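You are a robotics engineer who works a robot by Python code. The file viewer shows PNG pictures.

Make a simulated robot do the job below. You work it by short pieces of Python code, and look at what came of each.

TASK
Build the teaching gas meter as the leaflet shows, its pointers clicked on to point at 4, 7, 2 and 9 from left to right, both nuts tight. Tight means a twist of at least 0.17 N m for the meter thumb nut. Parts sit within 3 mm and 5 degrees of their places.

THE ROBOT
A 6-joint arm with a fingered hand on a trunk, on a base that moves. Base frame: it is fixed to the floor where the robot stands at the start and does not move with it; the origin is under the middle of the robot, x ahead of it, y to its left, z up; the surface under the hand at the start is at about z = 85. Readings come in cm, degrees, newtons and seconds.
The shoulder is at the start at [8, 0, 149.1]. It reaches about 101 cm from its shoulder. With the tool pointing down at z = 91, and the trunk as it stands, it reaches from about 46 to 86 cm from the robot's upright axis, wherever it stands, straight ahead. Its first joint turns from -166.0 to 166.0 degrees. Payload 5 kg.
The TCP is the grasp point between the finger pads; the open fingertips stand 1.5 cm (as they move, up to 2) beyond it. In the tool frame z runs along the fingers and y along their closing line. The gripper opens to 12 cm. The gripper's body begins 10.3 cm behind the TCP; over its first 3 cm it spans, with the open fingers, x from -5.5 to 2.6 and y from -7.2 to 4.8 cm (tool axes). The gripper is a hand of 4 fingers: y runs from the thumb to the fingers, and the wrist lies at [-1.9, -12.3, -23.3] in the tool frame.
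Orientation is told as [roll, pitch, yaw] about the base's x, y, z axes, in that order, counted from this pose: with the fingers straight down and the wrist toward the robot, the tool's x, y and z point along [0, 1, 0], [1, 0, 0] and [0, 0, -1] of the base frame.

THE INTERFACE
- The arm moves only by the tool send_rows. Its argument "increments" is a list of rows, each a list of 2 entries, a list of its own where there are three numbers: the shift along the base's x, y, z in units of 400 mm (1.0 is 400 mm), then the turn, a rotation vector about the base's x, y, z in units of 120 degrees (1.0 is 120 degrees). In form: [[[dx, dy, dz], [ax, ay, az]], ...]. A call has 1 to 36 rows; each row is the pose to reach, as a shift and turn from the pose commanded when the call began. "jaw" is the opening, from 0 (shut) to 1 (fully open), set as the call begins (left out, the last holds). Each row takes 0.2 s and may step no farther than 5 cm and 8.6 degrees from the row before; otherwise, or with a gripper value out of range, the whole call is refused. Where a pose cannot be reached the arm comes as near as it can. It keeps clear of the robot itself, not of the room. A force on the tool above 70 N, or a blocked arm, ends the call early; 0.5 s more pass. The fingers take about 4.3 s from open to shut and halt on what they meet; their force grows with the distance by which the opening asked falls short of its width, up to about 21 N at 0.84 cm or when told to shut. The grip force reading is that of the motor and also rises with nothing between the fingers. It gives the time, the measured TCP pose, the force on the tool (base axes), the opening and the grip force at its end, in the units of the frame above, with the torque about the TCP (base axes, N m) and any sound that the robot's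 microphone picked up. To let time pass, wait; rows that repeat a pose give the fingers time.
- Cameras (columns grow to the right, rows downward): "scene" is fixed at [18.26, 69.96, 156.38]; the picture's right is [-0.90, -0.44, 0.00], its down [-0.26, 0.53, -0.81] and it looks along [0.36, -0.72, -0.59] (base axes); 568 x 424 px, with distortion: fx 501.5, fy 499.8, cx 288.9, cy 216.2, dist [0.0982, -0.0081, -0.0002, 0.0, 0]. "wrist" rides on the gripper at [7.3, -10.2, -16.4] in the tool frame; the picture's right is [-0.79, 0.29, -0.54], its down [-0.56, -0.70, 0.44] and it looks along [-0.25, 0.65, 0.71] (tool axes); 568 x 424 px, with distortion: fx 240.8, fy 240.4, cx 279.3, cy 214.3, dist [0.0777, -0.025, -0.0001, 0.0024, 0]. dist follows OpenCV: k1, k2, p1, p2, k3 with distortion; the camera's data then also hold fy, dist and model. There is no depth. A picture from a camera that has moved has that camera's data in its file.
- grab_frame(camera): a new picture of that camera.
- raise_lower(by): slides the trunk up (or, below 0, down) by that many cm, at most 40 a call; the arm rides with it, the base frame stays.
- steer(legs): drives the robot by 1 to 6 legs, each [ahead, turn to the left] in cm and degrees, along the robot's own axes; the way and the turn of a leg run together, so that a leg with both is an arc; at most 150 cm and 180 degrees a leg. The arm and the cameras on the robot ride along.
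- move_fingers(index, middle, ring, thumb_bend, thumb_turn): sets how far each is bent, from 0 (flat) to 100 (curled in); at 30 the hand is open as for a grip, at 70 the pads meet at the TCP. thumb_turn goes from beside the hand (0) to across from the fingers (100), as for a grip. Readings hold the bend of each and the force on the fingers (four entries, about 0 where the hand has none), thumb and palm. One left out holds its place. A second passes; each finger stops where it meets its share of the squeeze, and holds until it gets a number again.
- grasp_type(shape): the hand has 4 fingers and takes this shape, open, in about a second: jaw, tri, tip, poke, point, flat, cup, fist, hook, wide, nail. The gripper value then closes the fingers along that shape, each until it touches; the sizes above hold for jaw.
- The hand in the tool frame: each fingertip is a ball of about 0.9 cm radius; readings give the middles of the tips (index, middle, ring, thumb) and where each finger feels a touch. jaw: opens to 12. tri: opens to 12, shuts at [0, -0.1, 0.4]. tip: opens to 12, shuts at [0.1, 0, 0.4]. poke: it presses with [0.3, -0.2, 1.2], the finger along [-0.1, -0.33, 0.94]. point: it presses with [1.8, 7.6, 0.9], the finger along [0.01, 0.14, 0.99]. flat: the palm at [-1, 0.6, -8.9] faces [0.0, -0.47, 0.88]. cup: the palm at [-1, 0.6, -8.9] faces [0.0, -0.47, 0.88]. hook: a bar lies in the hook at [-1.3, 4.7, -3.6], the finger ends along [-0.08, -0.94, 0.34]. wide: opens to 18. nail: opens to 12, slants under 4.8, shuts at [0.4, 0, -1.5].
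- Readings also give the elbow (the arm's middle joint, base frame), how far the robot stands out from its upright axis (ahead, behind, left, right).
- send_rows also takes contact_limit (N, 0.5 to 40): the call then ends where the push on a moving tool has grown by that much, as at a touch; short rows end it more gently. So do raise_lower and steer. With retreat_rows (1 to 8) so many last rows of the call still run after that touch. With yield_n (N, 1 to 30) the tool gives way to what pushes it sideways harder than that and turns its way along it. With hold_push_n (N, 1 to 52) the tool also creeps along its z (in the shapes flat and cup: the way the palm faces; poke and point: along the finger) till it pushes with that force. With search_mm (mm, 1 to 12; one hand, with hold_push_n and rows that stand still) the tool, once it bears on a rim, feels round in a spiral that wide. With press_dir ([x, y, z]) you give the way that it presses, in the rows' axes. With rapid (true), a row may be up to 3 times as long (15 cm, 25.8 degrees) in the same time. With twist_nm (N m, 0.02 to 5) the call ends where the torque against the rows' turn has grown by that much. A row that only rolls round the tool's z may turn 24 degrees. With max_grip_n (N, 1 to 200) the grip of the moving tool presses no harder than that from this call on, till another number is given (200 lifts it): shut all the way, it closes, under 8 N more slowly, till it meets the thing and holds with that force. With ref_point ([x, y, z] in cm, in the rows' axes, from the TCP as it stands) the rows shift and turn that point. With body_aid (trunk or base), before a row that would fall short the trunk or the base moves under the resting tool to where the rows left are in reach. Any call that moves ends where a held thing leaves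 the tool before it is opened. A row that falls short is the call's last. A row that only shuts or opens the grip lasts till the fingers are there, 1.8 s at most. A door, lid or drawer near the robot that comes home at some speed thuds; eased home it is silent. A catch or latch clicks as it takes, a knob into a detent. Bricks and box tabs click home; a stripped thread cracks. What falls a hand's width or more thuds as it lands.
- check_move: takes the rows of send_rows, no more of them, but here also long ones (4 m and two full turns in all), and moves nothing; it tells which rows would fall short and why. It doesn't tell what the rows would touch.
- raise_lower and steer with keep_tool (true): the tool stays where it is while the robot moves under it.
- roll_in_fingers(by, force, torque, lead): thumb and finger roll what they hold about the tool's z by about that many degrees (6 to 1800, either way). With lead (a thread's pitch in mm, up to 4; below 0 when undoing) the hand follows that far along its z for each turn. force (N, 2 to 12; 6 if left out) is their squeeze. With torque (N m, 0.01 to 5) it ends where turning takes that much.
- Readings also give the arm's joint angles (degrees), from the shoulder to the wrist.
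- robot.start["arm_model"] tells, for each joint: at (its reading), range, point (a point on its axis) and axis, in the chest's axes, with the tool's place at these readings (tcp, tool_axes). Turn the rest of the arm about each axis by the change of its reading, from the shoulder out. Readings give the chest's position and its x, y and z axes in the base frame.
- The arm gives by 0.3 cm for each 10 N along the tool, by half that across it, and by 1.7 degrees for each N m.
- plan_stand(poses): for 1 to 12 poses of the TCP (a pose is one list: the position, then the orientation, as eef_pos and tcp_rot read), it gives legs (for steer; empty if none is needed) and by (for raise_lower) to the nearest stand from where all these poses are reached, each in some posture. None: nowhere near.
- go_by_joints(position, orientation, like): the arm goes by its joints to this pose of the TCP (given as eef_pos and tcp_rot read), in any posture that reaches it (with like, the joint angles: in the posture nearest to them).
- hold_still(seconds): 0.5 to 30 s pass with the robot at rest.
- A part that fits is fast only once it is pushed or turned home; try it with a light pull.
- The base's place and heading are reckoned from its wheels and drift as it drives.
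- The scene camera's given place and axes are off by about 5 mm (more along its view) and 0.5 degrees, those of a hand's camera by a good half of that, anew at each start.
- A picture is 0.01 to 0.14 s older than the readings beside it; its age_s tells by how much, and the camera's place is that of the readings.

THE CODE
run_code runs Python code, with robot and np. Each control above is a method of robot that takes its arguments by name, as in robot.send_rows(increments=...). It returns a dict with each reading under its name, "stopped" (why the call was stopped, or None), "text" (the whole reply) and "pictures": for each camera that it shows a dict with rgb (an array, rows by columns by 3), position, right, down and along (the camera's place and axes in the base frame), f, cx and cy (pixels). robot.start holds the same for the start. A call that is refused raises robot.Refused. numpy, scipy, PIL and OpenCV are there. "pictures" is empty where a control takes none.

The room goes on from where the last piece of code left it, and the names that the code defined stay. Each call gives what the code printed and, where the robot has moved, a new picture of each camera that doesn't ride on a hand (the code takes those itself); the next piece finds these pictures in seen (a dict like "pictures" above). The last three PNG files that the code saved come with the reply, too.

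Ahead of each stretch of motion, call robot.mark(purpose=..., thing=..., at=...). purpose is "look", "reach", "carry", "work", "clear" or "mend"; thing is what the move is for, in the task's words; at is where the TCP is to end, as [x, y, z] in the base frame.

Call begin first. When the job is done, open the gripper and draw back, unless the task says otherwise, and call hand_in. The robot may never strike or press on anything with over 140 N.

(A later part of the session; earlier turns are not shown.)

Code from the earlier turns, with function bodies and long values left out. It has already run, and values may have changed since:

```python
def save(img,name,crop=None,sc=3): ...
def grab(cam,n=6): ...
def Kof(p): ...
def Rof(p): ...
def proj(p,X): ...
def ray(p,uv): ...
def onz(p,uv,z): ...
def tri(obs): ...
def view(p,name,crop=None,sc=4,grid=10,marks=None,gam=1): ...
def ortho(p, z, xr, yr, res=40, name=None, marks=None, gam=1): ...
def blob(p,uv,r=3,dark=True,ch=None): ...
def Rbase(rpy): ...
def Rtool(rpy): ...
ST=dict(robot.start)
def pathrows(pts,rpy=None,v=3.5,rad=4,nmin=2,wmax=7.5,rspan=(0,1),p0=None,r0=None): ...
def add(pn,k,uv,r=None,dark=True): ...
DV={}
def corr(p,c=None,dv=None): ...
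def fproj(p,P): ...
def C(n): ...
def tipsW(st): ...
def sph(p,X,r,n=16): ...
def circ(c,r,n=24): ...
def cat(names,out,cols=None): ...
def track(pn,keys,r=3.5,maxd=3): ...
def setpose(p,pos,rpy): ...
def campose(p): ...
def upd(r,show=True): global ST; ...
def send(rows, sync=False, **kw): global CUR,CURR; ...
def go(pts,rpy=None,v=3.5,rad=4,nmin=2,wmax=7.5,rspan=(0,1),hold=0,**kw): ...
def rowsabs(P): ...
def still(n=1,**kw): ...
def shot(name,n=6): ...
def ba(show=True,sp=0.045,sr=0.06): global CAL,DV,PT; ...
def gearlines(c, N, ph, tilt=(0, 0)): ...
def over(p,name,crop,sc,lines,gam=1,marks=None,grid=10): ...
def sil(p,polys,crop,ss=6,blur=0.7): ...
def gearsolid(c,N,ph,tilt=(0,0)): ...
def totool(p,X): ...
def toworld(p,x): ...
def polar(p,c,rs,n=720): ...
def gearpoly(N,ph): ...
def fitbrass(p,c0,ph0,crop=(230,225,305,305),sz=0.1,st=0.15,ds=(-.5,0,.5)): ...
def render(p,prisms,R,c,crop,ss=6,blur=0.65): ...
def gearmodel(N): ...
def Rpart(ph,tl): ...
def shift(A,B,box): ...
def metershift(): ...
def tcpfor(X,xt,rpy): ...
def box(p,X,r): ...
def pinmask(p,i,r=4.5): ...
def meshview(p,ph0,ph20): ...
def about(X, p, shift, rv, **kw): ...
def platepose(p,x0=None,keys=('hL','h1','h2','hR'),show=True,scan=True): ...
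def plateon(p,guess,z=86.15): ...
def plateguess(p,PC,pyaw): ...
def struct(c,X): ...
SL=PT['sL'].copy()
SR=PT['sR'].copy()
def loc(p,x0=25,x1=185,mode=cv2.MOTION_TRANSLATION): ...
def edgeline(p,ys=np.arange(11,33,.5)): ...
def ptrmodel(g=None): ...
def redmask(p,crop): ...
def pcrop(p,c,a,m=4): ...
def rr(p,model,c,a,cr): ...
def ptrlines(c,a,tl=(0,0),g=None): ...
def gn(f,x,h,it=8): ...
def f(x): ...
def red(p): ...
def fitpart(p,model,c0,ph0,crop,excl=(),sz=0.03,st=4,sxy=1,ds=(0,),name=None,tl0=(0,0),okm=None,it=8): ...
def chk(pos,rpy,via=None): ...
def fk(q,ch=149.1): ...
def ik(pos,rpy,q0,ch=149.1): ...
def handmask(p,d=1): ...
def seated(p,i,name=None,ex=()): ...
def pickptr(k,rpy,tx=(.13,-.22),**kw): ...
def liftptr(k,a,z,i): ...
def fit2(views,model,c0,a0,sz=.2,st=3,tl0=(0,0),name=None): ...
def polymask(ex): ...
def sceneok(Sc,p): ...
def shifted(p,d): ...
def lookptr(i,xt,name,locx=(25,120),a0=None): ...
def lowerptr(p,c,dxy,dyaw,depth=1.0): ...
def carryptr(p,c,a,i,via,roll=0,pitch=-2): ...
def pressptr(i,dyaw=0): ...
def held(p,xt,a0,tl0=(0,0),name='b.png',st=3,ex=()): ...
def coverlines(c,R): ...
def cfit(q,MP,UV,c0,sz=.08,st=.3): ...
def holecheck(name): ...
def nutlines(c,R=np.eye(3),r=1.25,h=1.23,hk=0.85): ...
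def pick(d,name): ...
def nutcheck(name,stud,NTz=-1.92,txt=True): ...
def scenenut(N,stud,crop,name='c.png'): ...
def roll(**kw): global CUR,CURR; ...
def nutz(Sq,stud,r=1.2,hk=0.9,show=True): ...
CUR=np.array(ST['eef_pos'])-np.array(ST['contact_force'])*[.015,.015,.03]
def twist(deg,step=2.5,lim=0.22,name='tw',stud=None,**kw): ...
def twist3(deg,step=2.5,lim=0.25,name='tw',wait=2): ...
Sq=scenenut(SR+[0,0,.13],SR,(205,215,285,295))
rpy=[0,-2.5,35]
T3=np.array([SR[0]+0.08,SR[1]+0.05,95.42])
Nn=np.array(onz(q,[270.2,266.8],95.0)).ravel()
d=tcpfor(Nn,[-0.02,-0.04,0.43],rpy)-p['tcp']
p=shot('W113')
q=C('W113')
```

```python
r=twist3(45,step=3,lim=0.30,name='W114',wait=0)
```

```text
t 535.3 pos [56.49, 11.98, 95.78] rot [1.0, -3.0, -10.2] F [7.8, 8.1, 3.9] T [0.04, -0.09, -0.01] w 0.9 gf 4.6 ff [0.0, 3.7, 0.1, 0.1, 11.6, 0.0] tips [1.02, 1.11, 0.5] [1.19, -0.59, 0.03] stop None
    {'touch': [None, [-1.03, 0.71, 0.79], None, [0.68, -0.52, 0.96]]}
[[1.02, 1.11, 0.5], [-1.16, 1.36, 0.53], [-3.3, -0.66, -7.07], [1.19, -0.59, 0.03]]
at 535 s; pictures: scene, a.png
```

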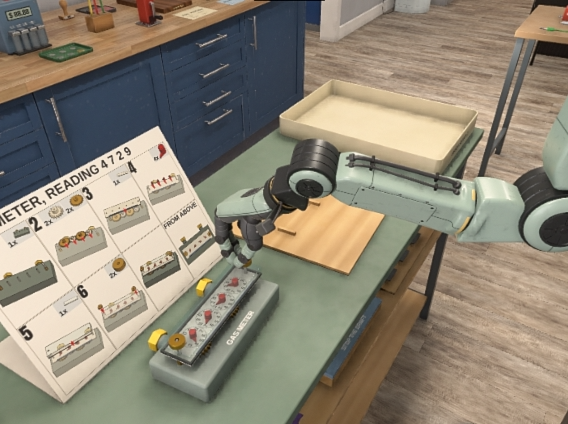

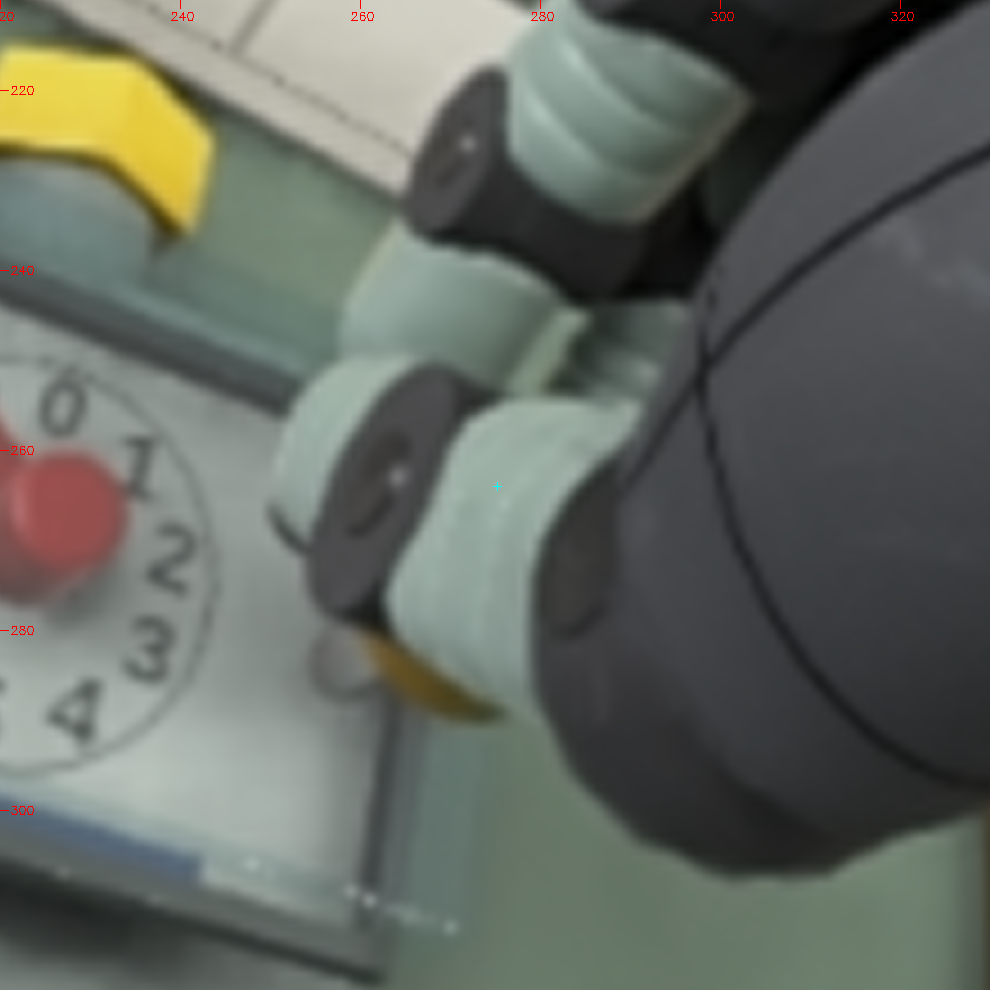

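```python
rpy=[0,-6.5,68]
T3=tcpfor(SR+[0.04,0,0.13],[-0.02,-0.04,0.24],rpy);print(T3,chk(T3,rpy))
robot.mark(purpose='mend',thing='second thumb nut',at=T3.round(2).tolist())
r=send([[[0,0,0.5/40],[0,0,0]],[[0,0,1.0/40],[0,0,0]]],jaw=0.24)
r=go([T3+[0,0,1.6],T3+[0,0,0.8]],rpy,v=2,rad=.5,rspan=(0,.9))
p=shot('W115');q=C('W115');print(p['tcp'],ST['fingertips'])
over(q,'a.png',(240,230,310,300),14,nutlines(SR+[0,0,.13],r=1.2,hk=.9),grid=10)
Sq=scenenut(SR+[0,0,.13],SR,(205,215,285,295));zz=nutz(Sq,SR)
```

```text
[55.99154819 11.40357502 95.24135576] every row is in reach
t 536.2 pos [55.95, 11.55, 96.54] rot [0.4, -2.5, -10.2] F [0.9, 0.2, -0.1] T [-0.01, -0.01, -0.02] w 2.98 gf 0.0 ff [0.0, 0.0, 0.1, 0.0, 0.0, 0.0] tips [1.02, 2.25, 0.43] [-0.08, -2.63, 0.37] stop None
t 540.1 pos [56.04, 11.35, 95.78] rot [-0.8, -6.6, 67.7] F [-0.2, 0.8, 0.2] T [0.03, 0.01, -0.02] w 3.04 gf 0.1 ff [0.0, 0.0, 0.1, 0.0, 0.0, 0.1] tips [1.02, 2.25, 0.43] [0.08, -2.38, 0.27] stop None
[56.07119948 11.22935145 95.88816659] [[1.02, 2.25, 0.43], [-1.18, 2.38, 0.42], [-3.25, -0.83, -6.59], [0.08, -2.38, 0.27]]
nut top over stud top [0.151 0.213] 0.182
at 540 s; pictures: scene, a.png, c.png
```

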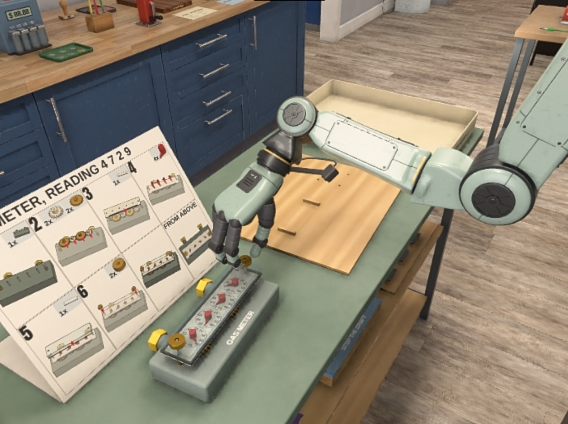

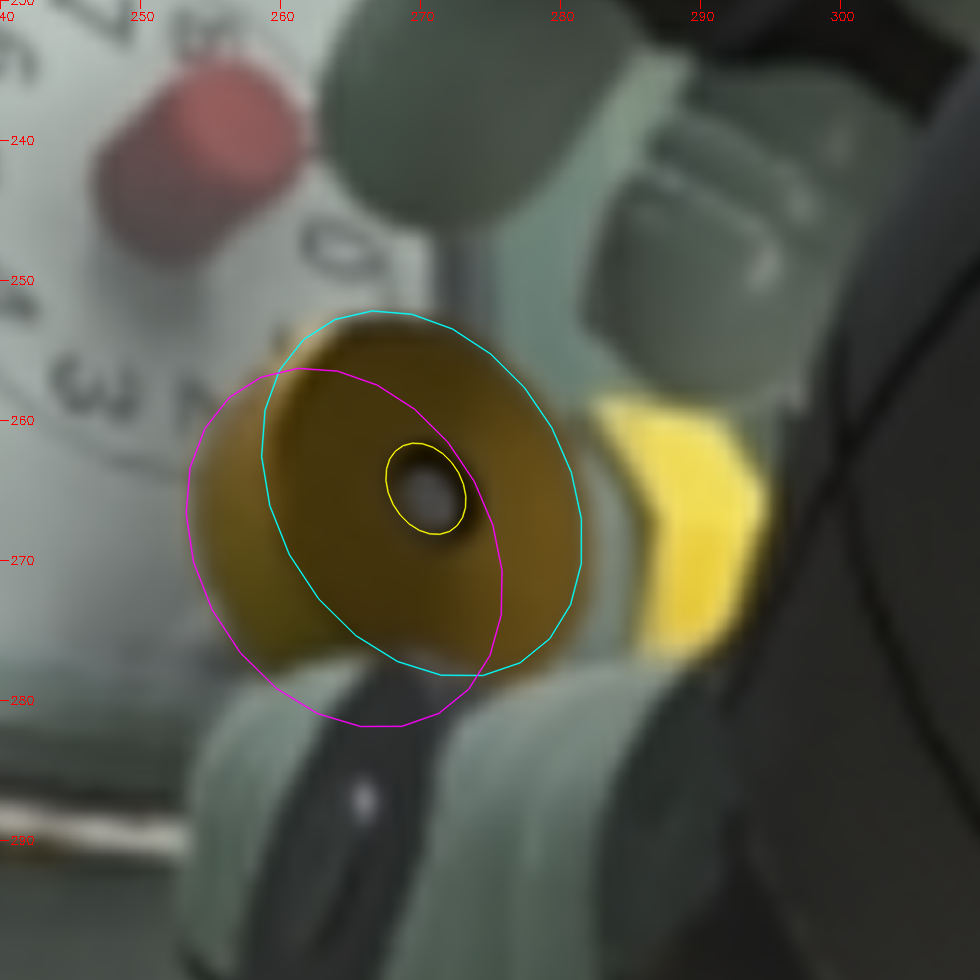

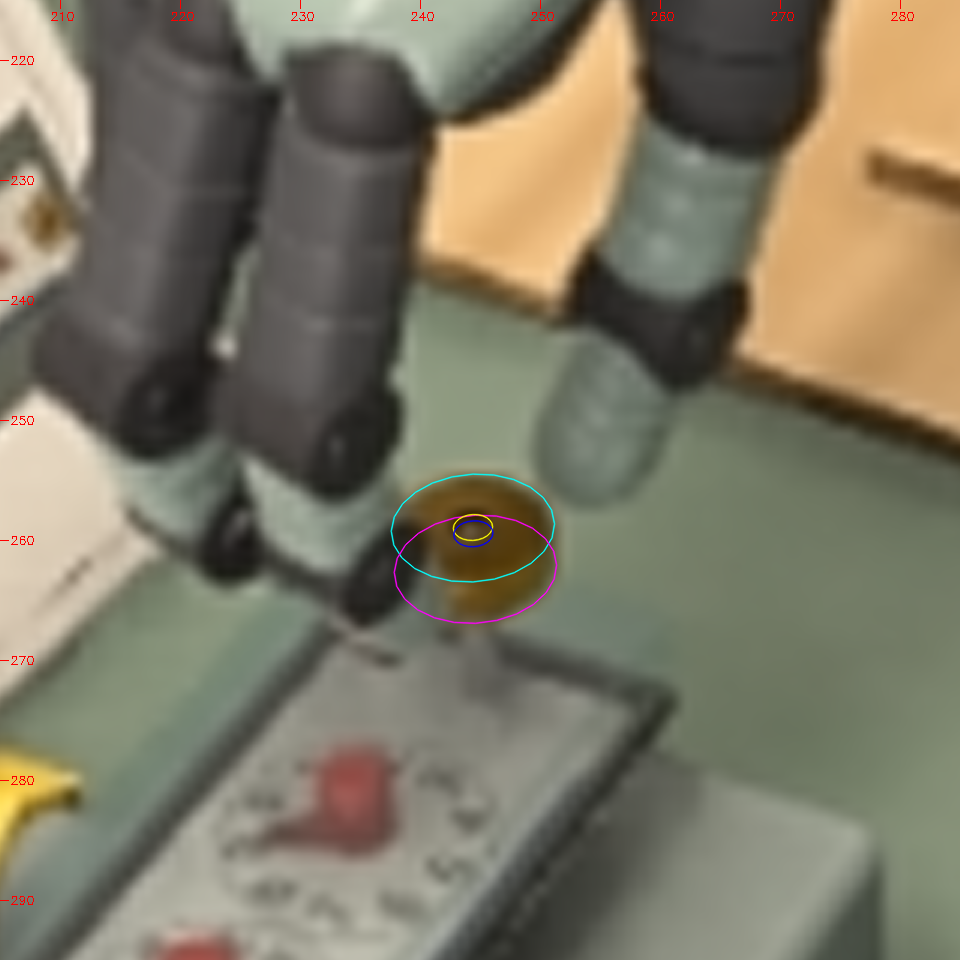

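```python
Nn=np.array(onz(q,[271.0,265.3],95.0)).ravel();d=tcpfor(Nn,[0.03,-0.04,0.24],rpy)-p['tcp'];print(d)
r=send([[[d[0]/40,d[1]/40,d[2]*f/40],[0,0,0]] for f in(.35,.75,1)])
robot.mark(purpose='work',thing='second thumb nut',at=T3.round(2).tolist())
if abs(ST['eef_pos'][2]-95.24)<0.15 and max(ST['finger forces'])<1:
    r=still(9,jaw=0,max_grip_n=200)
print(ST['fingertips'])
p=shot('W116');q=C('W116');print(p['tcp'])
view(q,'a.png',(220,210,330,320),9,grid=20,marks=fproj(q,np.array([toworld(q,[0,0,0.24])])))
```

```text
[-0.014758    0.12297807 -0.64518122]
t 540.9 pos [56.05, 11.47, 95.25] rot [-0.8, -6.6, 67.7] F [-0.2, -0.6, -1.3] T [-0.04, 0.0, 0.01] w 3.04 gf 0.2 ff [0.0, 0.0, 0.0, 0.1, 0.0, 0.1] tips [1.02, 2.25, 0.43] [0.08, -2.38, 0.27] stop None
t 543.9 pos [56.07, 11.48, 95.27] rot [-0.7, -6.5, 67.5] F [0.5, -0.3, -0.7] T [-0.03, -0.01, 0.02] w 1.63 gf 14.8 ff [6.6, 7.4, 0.1, 0.0, 13.2, 0.0] tips [1.17, 1.41, 0.35] [-0.13, -2.03, 0.35] stop None
    {'mean force': [0.26, 0.04, 0.09], 'touch': [[0.86, 0.93, 0.45], [-0.79, 0.96, 0.39], None, [0.01, -1.32, 0.44]]}
[[1.17, 1.41, 0.35], [-1.06, 1.36, 0.42], [-3.3, -0.46, -7.85], [-0.13, -2.03, 0.35]]
[56.05573408 11.41774825 95.25332399]
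at 544 s; pictures: scene, a.png
```

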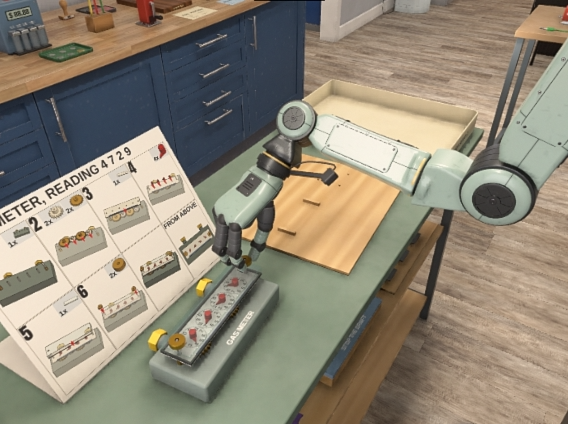

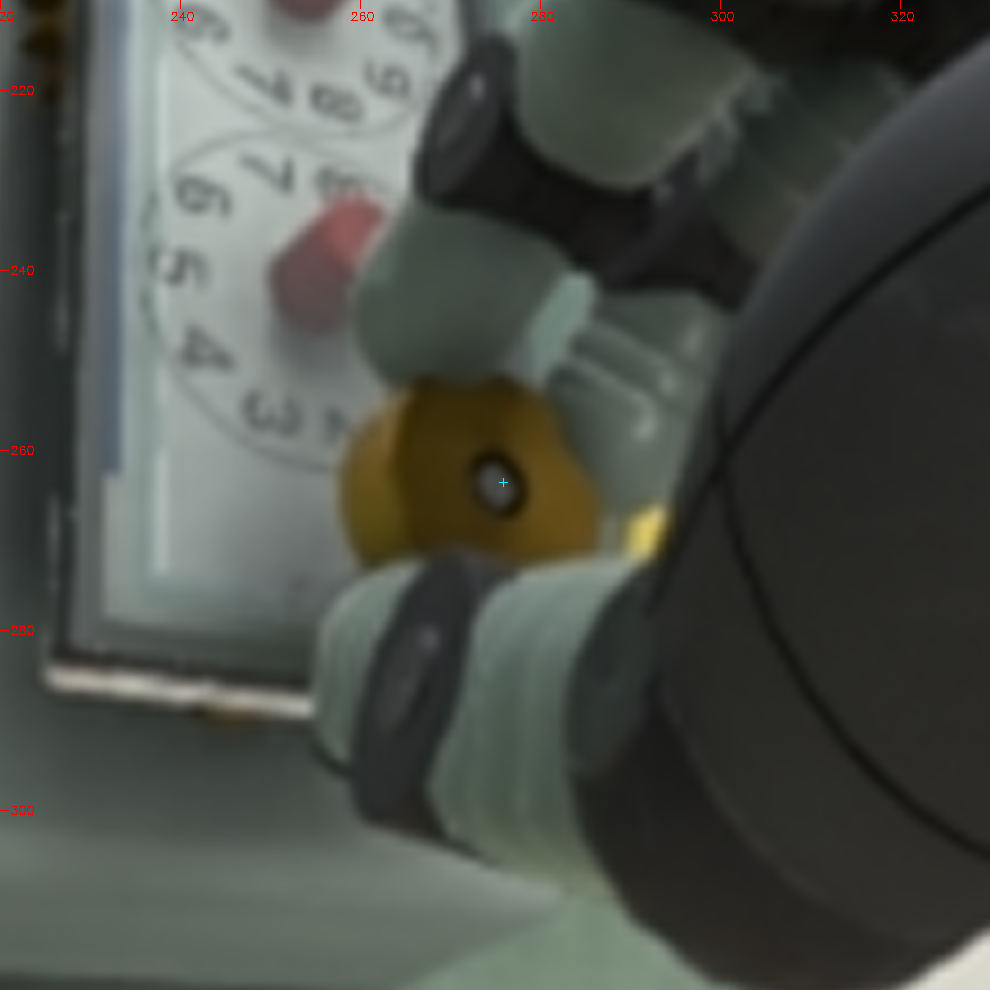

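```python
def twist4(angles,name,**kw):
    off=Rtool(ST['tcp_rot'])@np.array([0.0,-0.06,0.4])
    r=send([[[0,0,0],[0,0,-a/120]] for a in angles],ref_point=off.tolist(),**kw)
    print(ST['fingertips'])
    p=shot(name);q=C(name)
    view(q,'a.png',(220,210,330,320),9,grid=20,marks=fproj(q,np.array([toworld(q,[0,0,0.24])])))
    return r
r=twist4([.3,1,2,3.5,5.5,8,10.5,13,15.5],'W117')
```

```text
t 546.2 pos [55.86, 11.4, 95.16] rot [-0.6, -6.4, 52.6] F [-1.2, 2.0, 0.2] T [0.01, -0.01, 0.13] w 1.42 gf 20.9 ff [13.1, 8.9, 0.0, 0.0, 17.5, 0.1] tips [1.11, 1.43, 0.48] [-0.33, -1.86, 0.29] stop None
    {'touch': [[0.68, 0.87, 0.43], [-0.72, 1.01, 0.37], None, [-0.11, -1.22, 0.39]]}
[[1.11, 1.43, 0.48], [-1.21, 1.52, 0.49], [-3.3, -0.46, -7.85], [-0.33, -1.86, 0.29]]
at 546 s; pictures: scene, a.png
```

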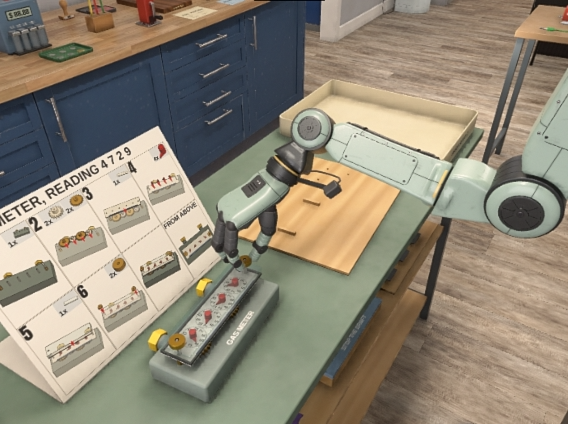

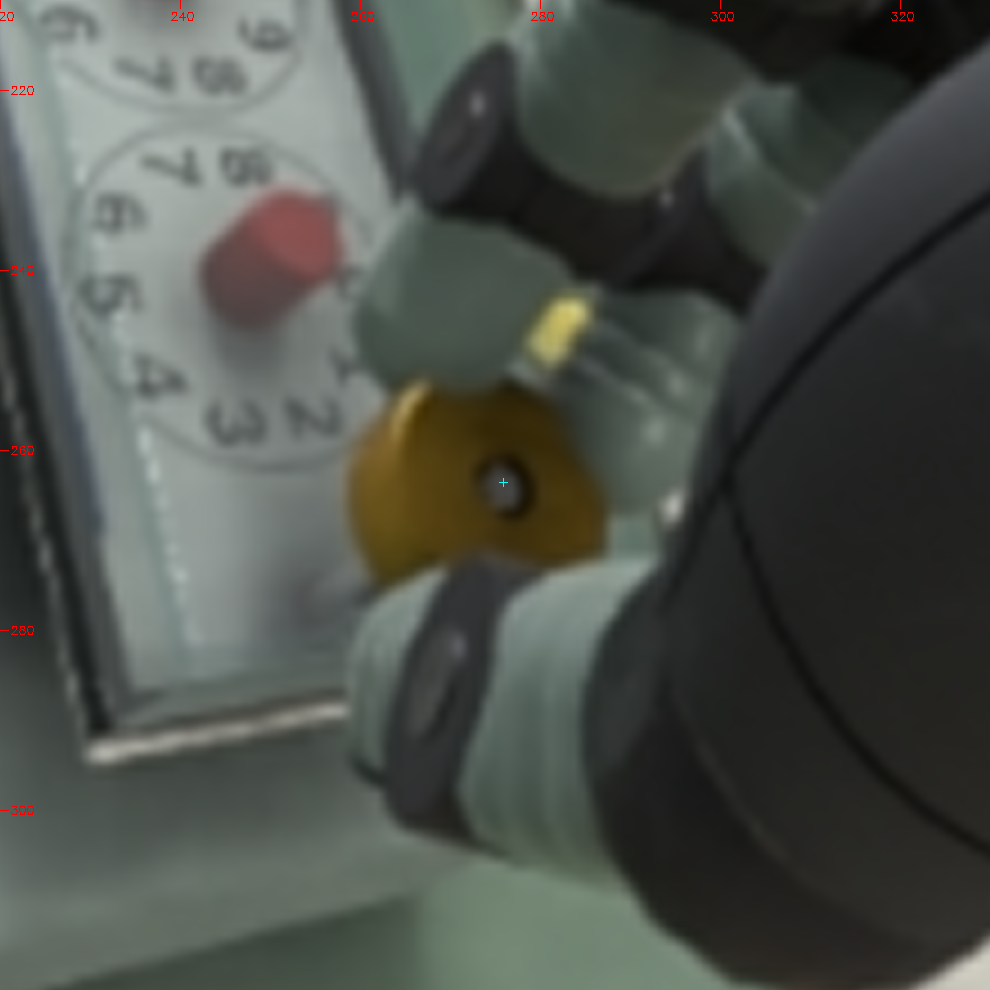

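```python
r=twist4([3,6,9,12,15],'W118')
```

```text
t 547.7 pos [55.87, 11.38, 95.12] rot [-0.6, -6.4, 37.9] F [-2.8, -0.4, -0.5] T [-0.02, 0.01, 0.3] w 1.42 gf 21.0 ff [16.3, 10.2, 0.0, 0.0, 20.5, 0.0] tips [1.32, 1.29, 0.38] [-0.33, -1.88, 0.22] stop None
    {'touch': [[0.72, 0.92, 0.36], [-0.76, 0.88, 0.43], None, [-0.14, -1.26, 0.32]]}
[[1.32, 1.29, 0.38], [-1.19, 1.3, 0.5], [-3.3, -0.46, -7.85], [-0.33, -1.88, 0.22]]
at 548 s; pictures: scene, a.png
```

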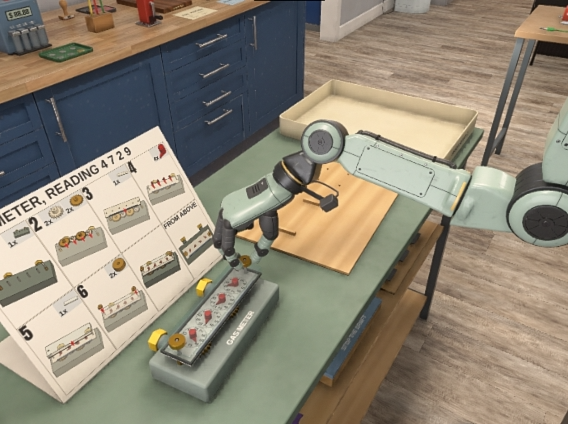

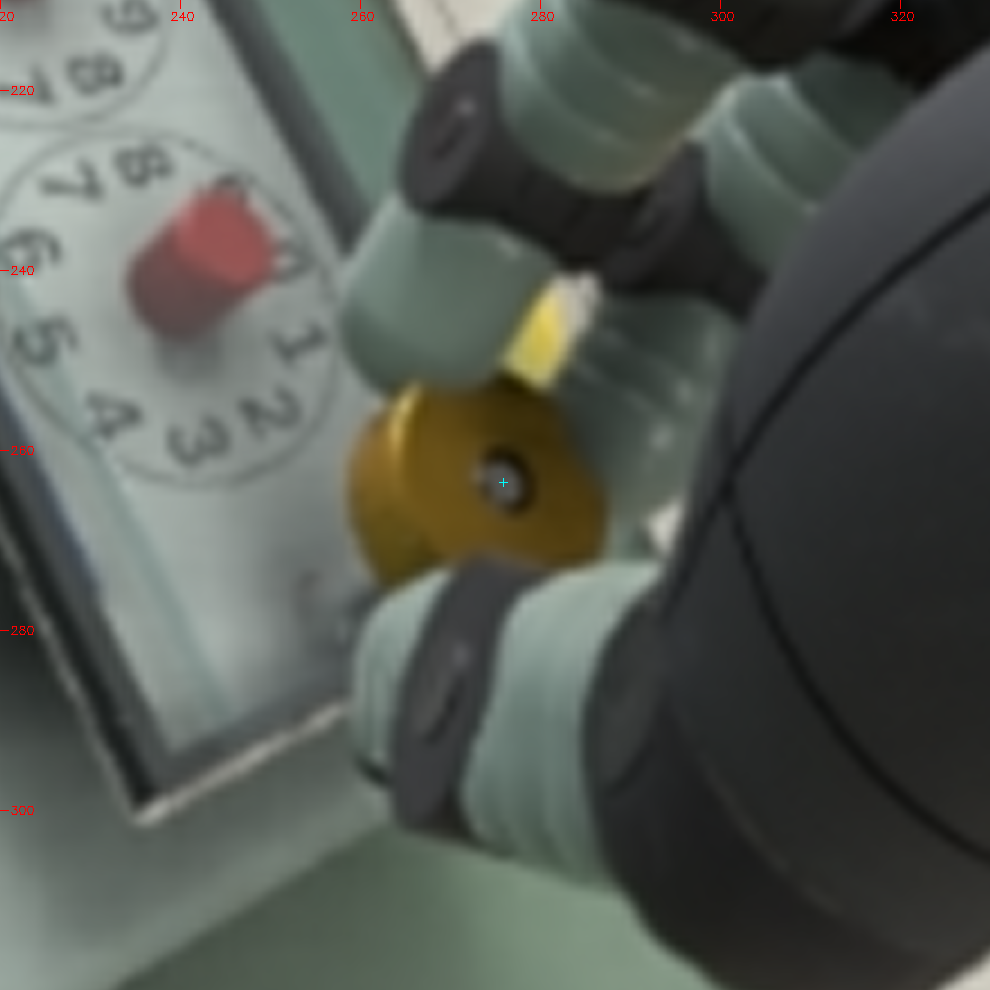

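```python
TE=np.array([51,3,106])
robot.mark(purpose='clear',thing='second thumb nut',at=TE.tolist())
r=still(1,jaw=0.26)
r=go([CUR+[0,0,5],TE],[0,-2,5],v=3,rad=3,rspan=(.2,1),jaw=0.6)
p=shot('W119',10);q=C('W119');d,cc=loc(q);print(d,cc);q=shifted(q,d)
ortho(q,91.8,(50,62),(8,35),42,'a.png')
S=grab('scene',10);Sq=corr(S,None,DV['S0']);nutz(Sq,SL);nutz(Sq,SR)
view(Sq,'b.png',(130,230,300,410),6,grid=20)
view(S,'c.png',None,2,grid=0)
for i in range(4):
    try: seated(q,i)
    except Exception as e: print(i,e)
```

```text
t 549.2 pos [56.01, 11.41, 95.03] rot [-0.5, -6.5, 37.5] F [0.1, -0.7, 0.2] T [-0.03, 0.02, -0.02] w 2.96 gf 0.0 ff [0.0, 0.1, 0.0, 0.0, 0.1, 0.0] tips [1.11, 2.48, 0.53] [-0.12, -2.59, 0.37] stop None
    {'mean force': [-1.15, 0.08, -0.15]}
t 551.3 pos [51.03, 2.94, 106.03] rot [0.0, -1.7, 4.9] F [-0.5, -0.3, -1.0] T [-0.01, 0.01, -0.01] w 7.2 gf 0.1 ff [0.1, 0.0, 0.0, 0.1, 0.0, 0.0] tips [1.04, 4.52, 0.53] [0.03, -4.59, 0.45] stop None
[ 0.051 -0.   ] 0.986
nut top over stud top [0.06  0.131] 0.096
nut top over stud top [0.144 0.239] 0.191
0 0
pointer 1 [-0.06 -0.08  0.  ] angle 142.4 want 144 50
pointer 2 [-0.04 -0.07 -0.  ] angle 107.4 want 108 41
pointer 3 [-0.05 -0.05 -0.  ] angle 71.6 want 72 23
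at 551 s; pictures: scene, a.png, b.png, c.png
```

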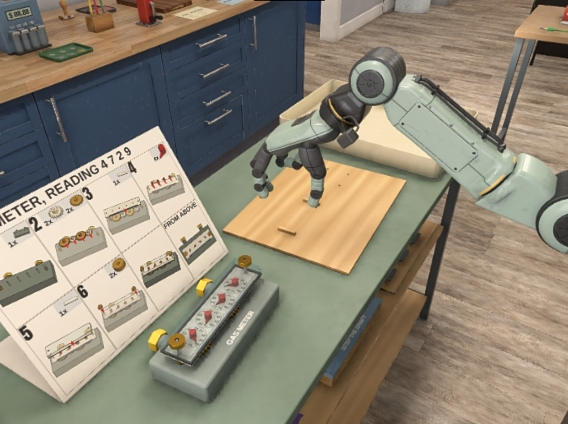

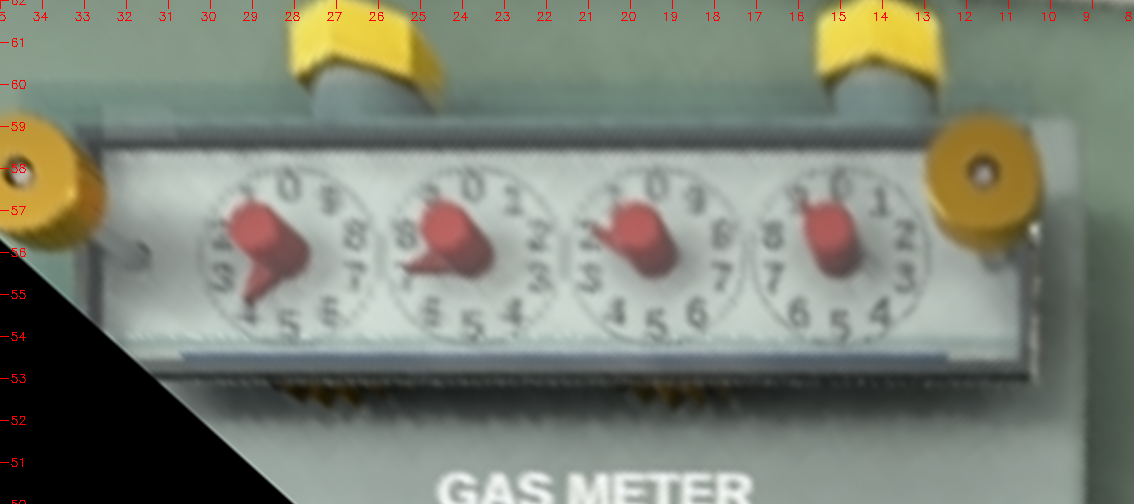

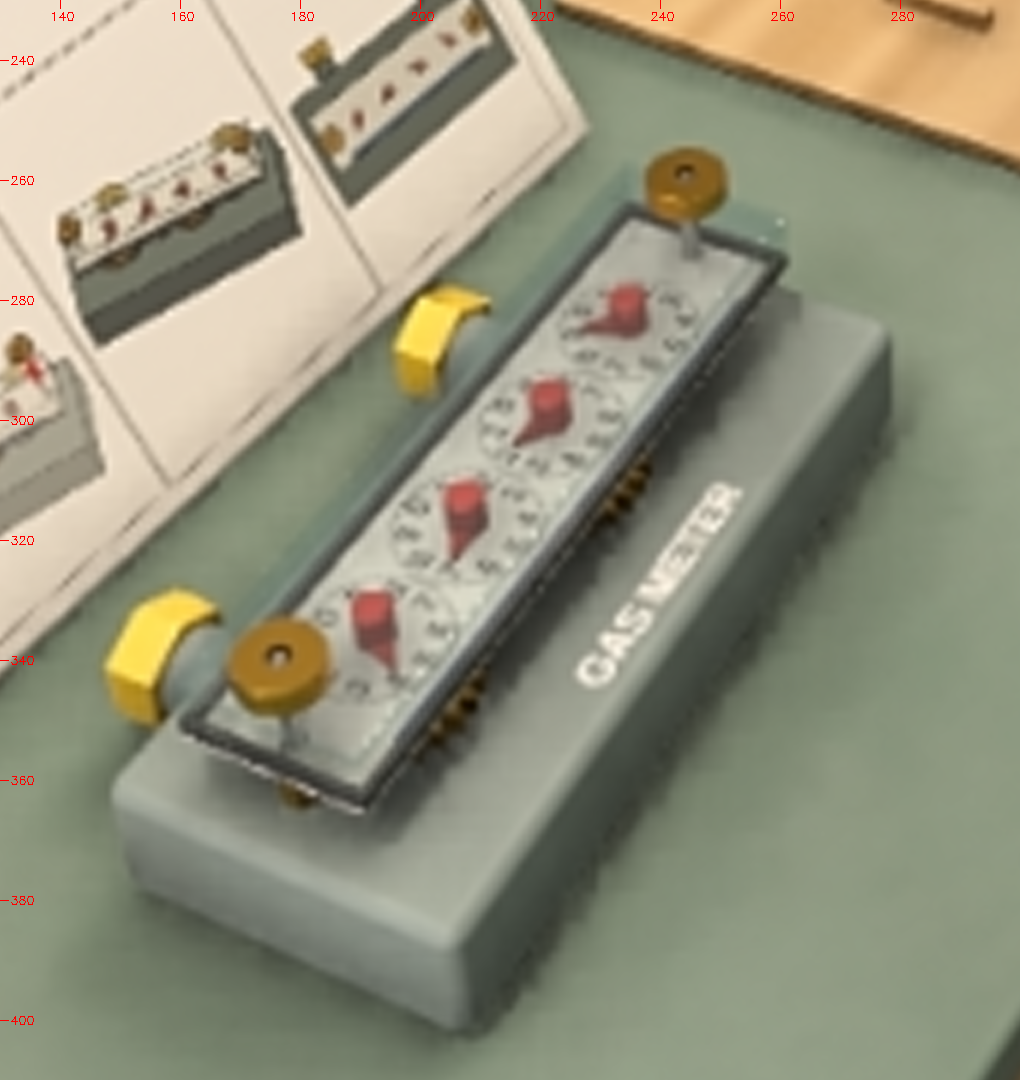

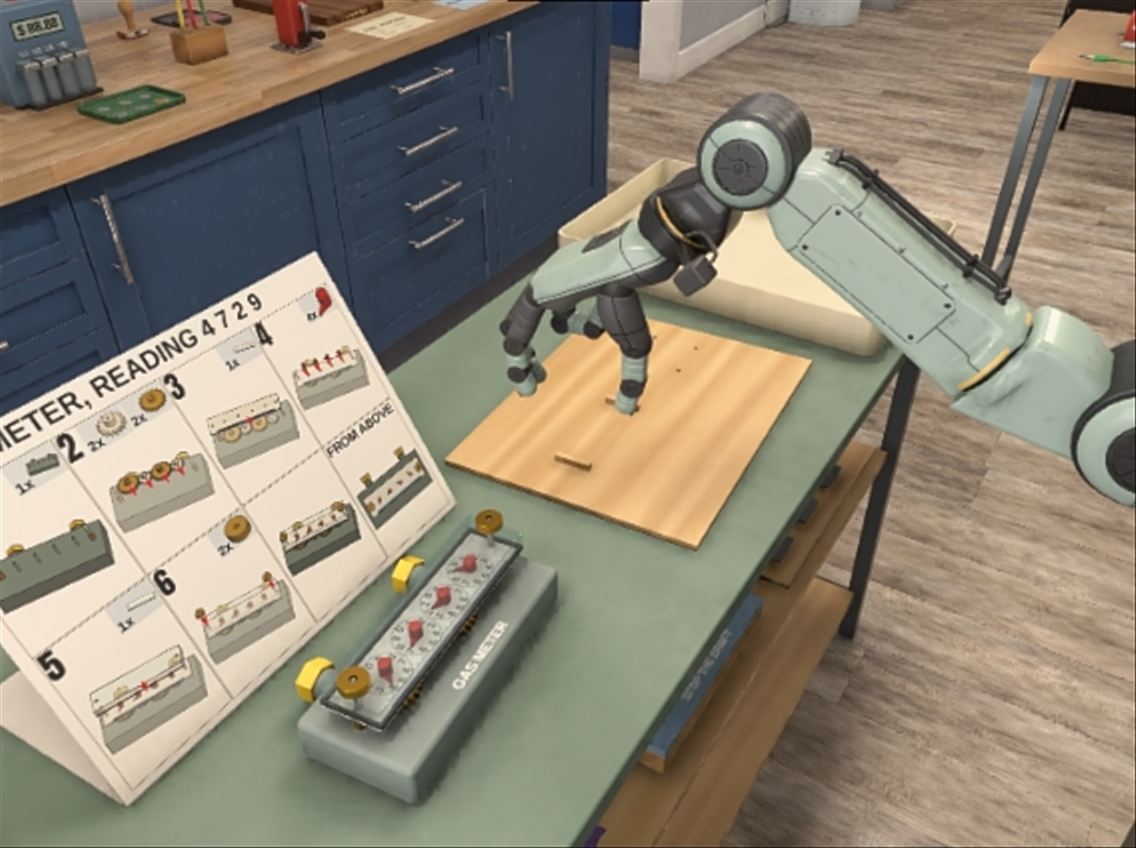

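```python
for i in range(1,5):
    try: seated(Sq,i)
    except Exception as e: print(i,e)
try: print(metershift())
except Exception as e: print(e)
ortho(Sq,91.9,(50,62),(8,35),42,'a.png')
```

```text
pointer 1 [0.02 0.03 0.  ] angle 145.9 want 144 40
pointer 2 [ 0.    0.02 -0.  ] angle 106.5 want 108 23
pointer 3 [ 0.01  0.02 -0.  ] angle 75.3 want 72 30
pointer 4 [ 0.07 -0.03  0.  ] angle 39.7 want 36 28
nutL [-0.19  0.1 ] 0.808 [0.02 0.03]
nutR [-0.01  0.03] 0.831 [-0.    0.01]
text [0.81 0.29] 0.683 [-0.16 -0.01]
corner [-0.1   0.16] 0.998 [-0.    0.03]
cornerR [-0.06 -0.02] 0.982 [0.01 0.  ]
{'position': array([ 18.26,  69.96, 156.38]), 'right': array([-0.8968, -0.4425,  0.    ]), 'down': array([-0.2621,  0.5313, -0.8056]), 'along': array([ 0.3564, -0.7224, -0.5925]), 'f': 501.5, 'cx': 288.9, 'cy': 216.2, 'fy': 499.8, 'dist': array([ 0.0982, -0.0081, -0.0002,  0.    ,  0.    ]), 'model': 'radial', 'age_s': 0.035, 'rgb': array([[[109.5  , 115.5  , 122.5  ],
        [112.25 , 114.25 , 119.625],
        [111.   , 106.625, 111.   ],
        ...,
        [ 32.125,  27.75 ,  23.625],
        [ 32.875,  28.625,  24.   ],
        [ 33.125,  29.5  ,  24.625]],

       [[112.875, 120.25 , 126.625],
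        [118.   , 123.25 , 128.875],
        [124.375, 126.5  , 131.375],
        ...,
        [ 32.875,  28.   ,  23.875],
        [ 33.75 ,  29.25 ,  25.   ],
        [ 33.5  ,  29.375,  25.125]],

       [[114.75 , 123.25 , 130.   ],
        [117.25 , 125.   , 131.75 ],
        [121.25 , 128.375, 135.   ],
        ...,
        [ 32.875,  28.125,  24.25 ],
        [ 33.5  ,  29.125,  24.75 ],
        [ 32.875,  28.5  ,  24.25 ]],

       ...,

       [[110.625, 120.5  ,  98.625],
        [111.875, 121.875,  99.875],
        [113.625, 124.   , 101.25 ],
        ...,
        [ 78.625,  67.625,  57.875],
        [ 79.25 ,  68.5  ,  58.625],
        [ 77.75 ,  67.375,  57.5  ]],

       [[111.75 , 122.125,  99.625],
        [113.   , 123.125, 100.625],
        [114.5  , 124.625, 102.375],
        ...,
        [ 78.625,  67.875,  58.25 ],
        [ 78.25 ,  67.625,  58.   ],
        [ 77.75 ,  67.5  ,  57.375]],

       [[112.25 , 122.625,  99.875],
        [113.875, 124.125, 101.625],
        [115.125, 125.25 , 102.875],
        ...,
        [ 78.625,  67.875,  58.375],
        [ 77.625,  66.875,  57.25 ],
        [ 76.5  ,  66.25 ,  56.25 ]]], shape=(424, 568, 3))}
at 551 s; pictures: a.png
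```

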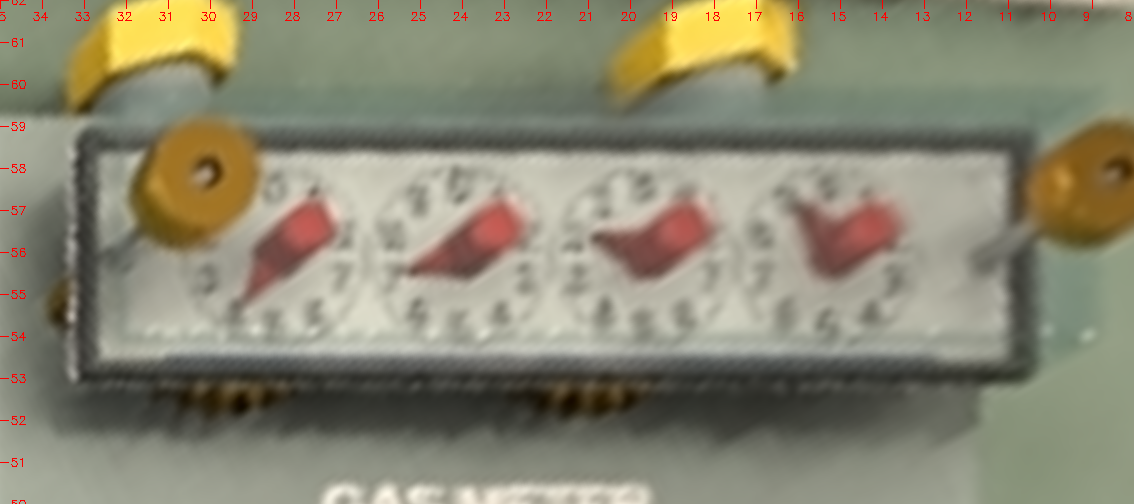

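```python
for k,ids in (('W81',(1,2,3)),('W107',(4,)),('W109',(4,)),('W111',(3,4))):
    qq=C(k);d,cc=loc(qq);qq=shifted(qq,d);print(k)
    for i in ids: seated(qq,i)
```

```text
W81
pointer 1 [-0.05 -0.05 -0.  ] angle 143.5 want 144 56
pointer 2 [-0.04 -0.01  0.  ] angle 106.0 want 108 54
pointer 3 [-0.04  0.   -0.  ] angle 71.6 want 72 58
W107
pointer 4 [ 0.01 -0.07  0.  ] angle 36.2 want 36 51
W109
pointer 4 [-0.02 -0.03 -0.  ] angle 36.8 want 36 56
W111
pointer 3 [-0.02 -0.03 -0.  ] angle 73.1 want 72 83
pointer 4 [-0.01 -0.    0.  ] angle 36.6 want 36 60
at 551 s; pictures: none, as the robot has not moved
```

Request:
hand_in()

```text
Handed in.
```

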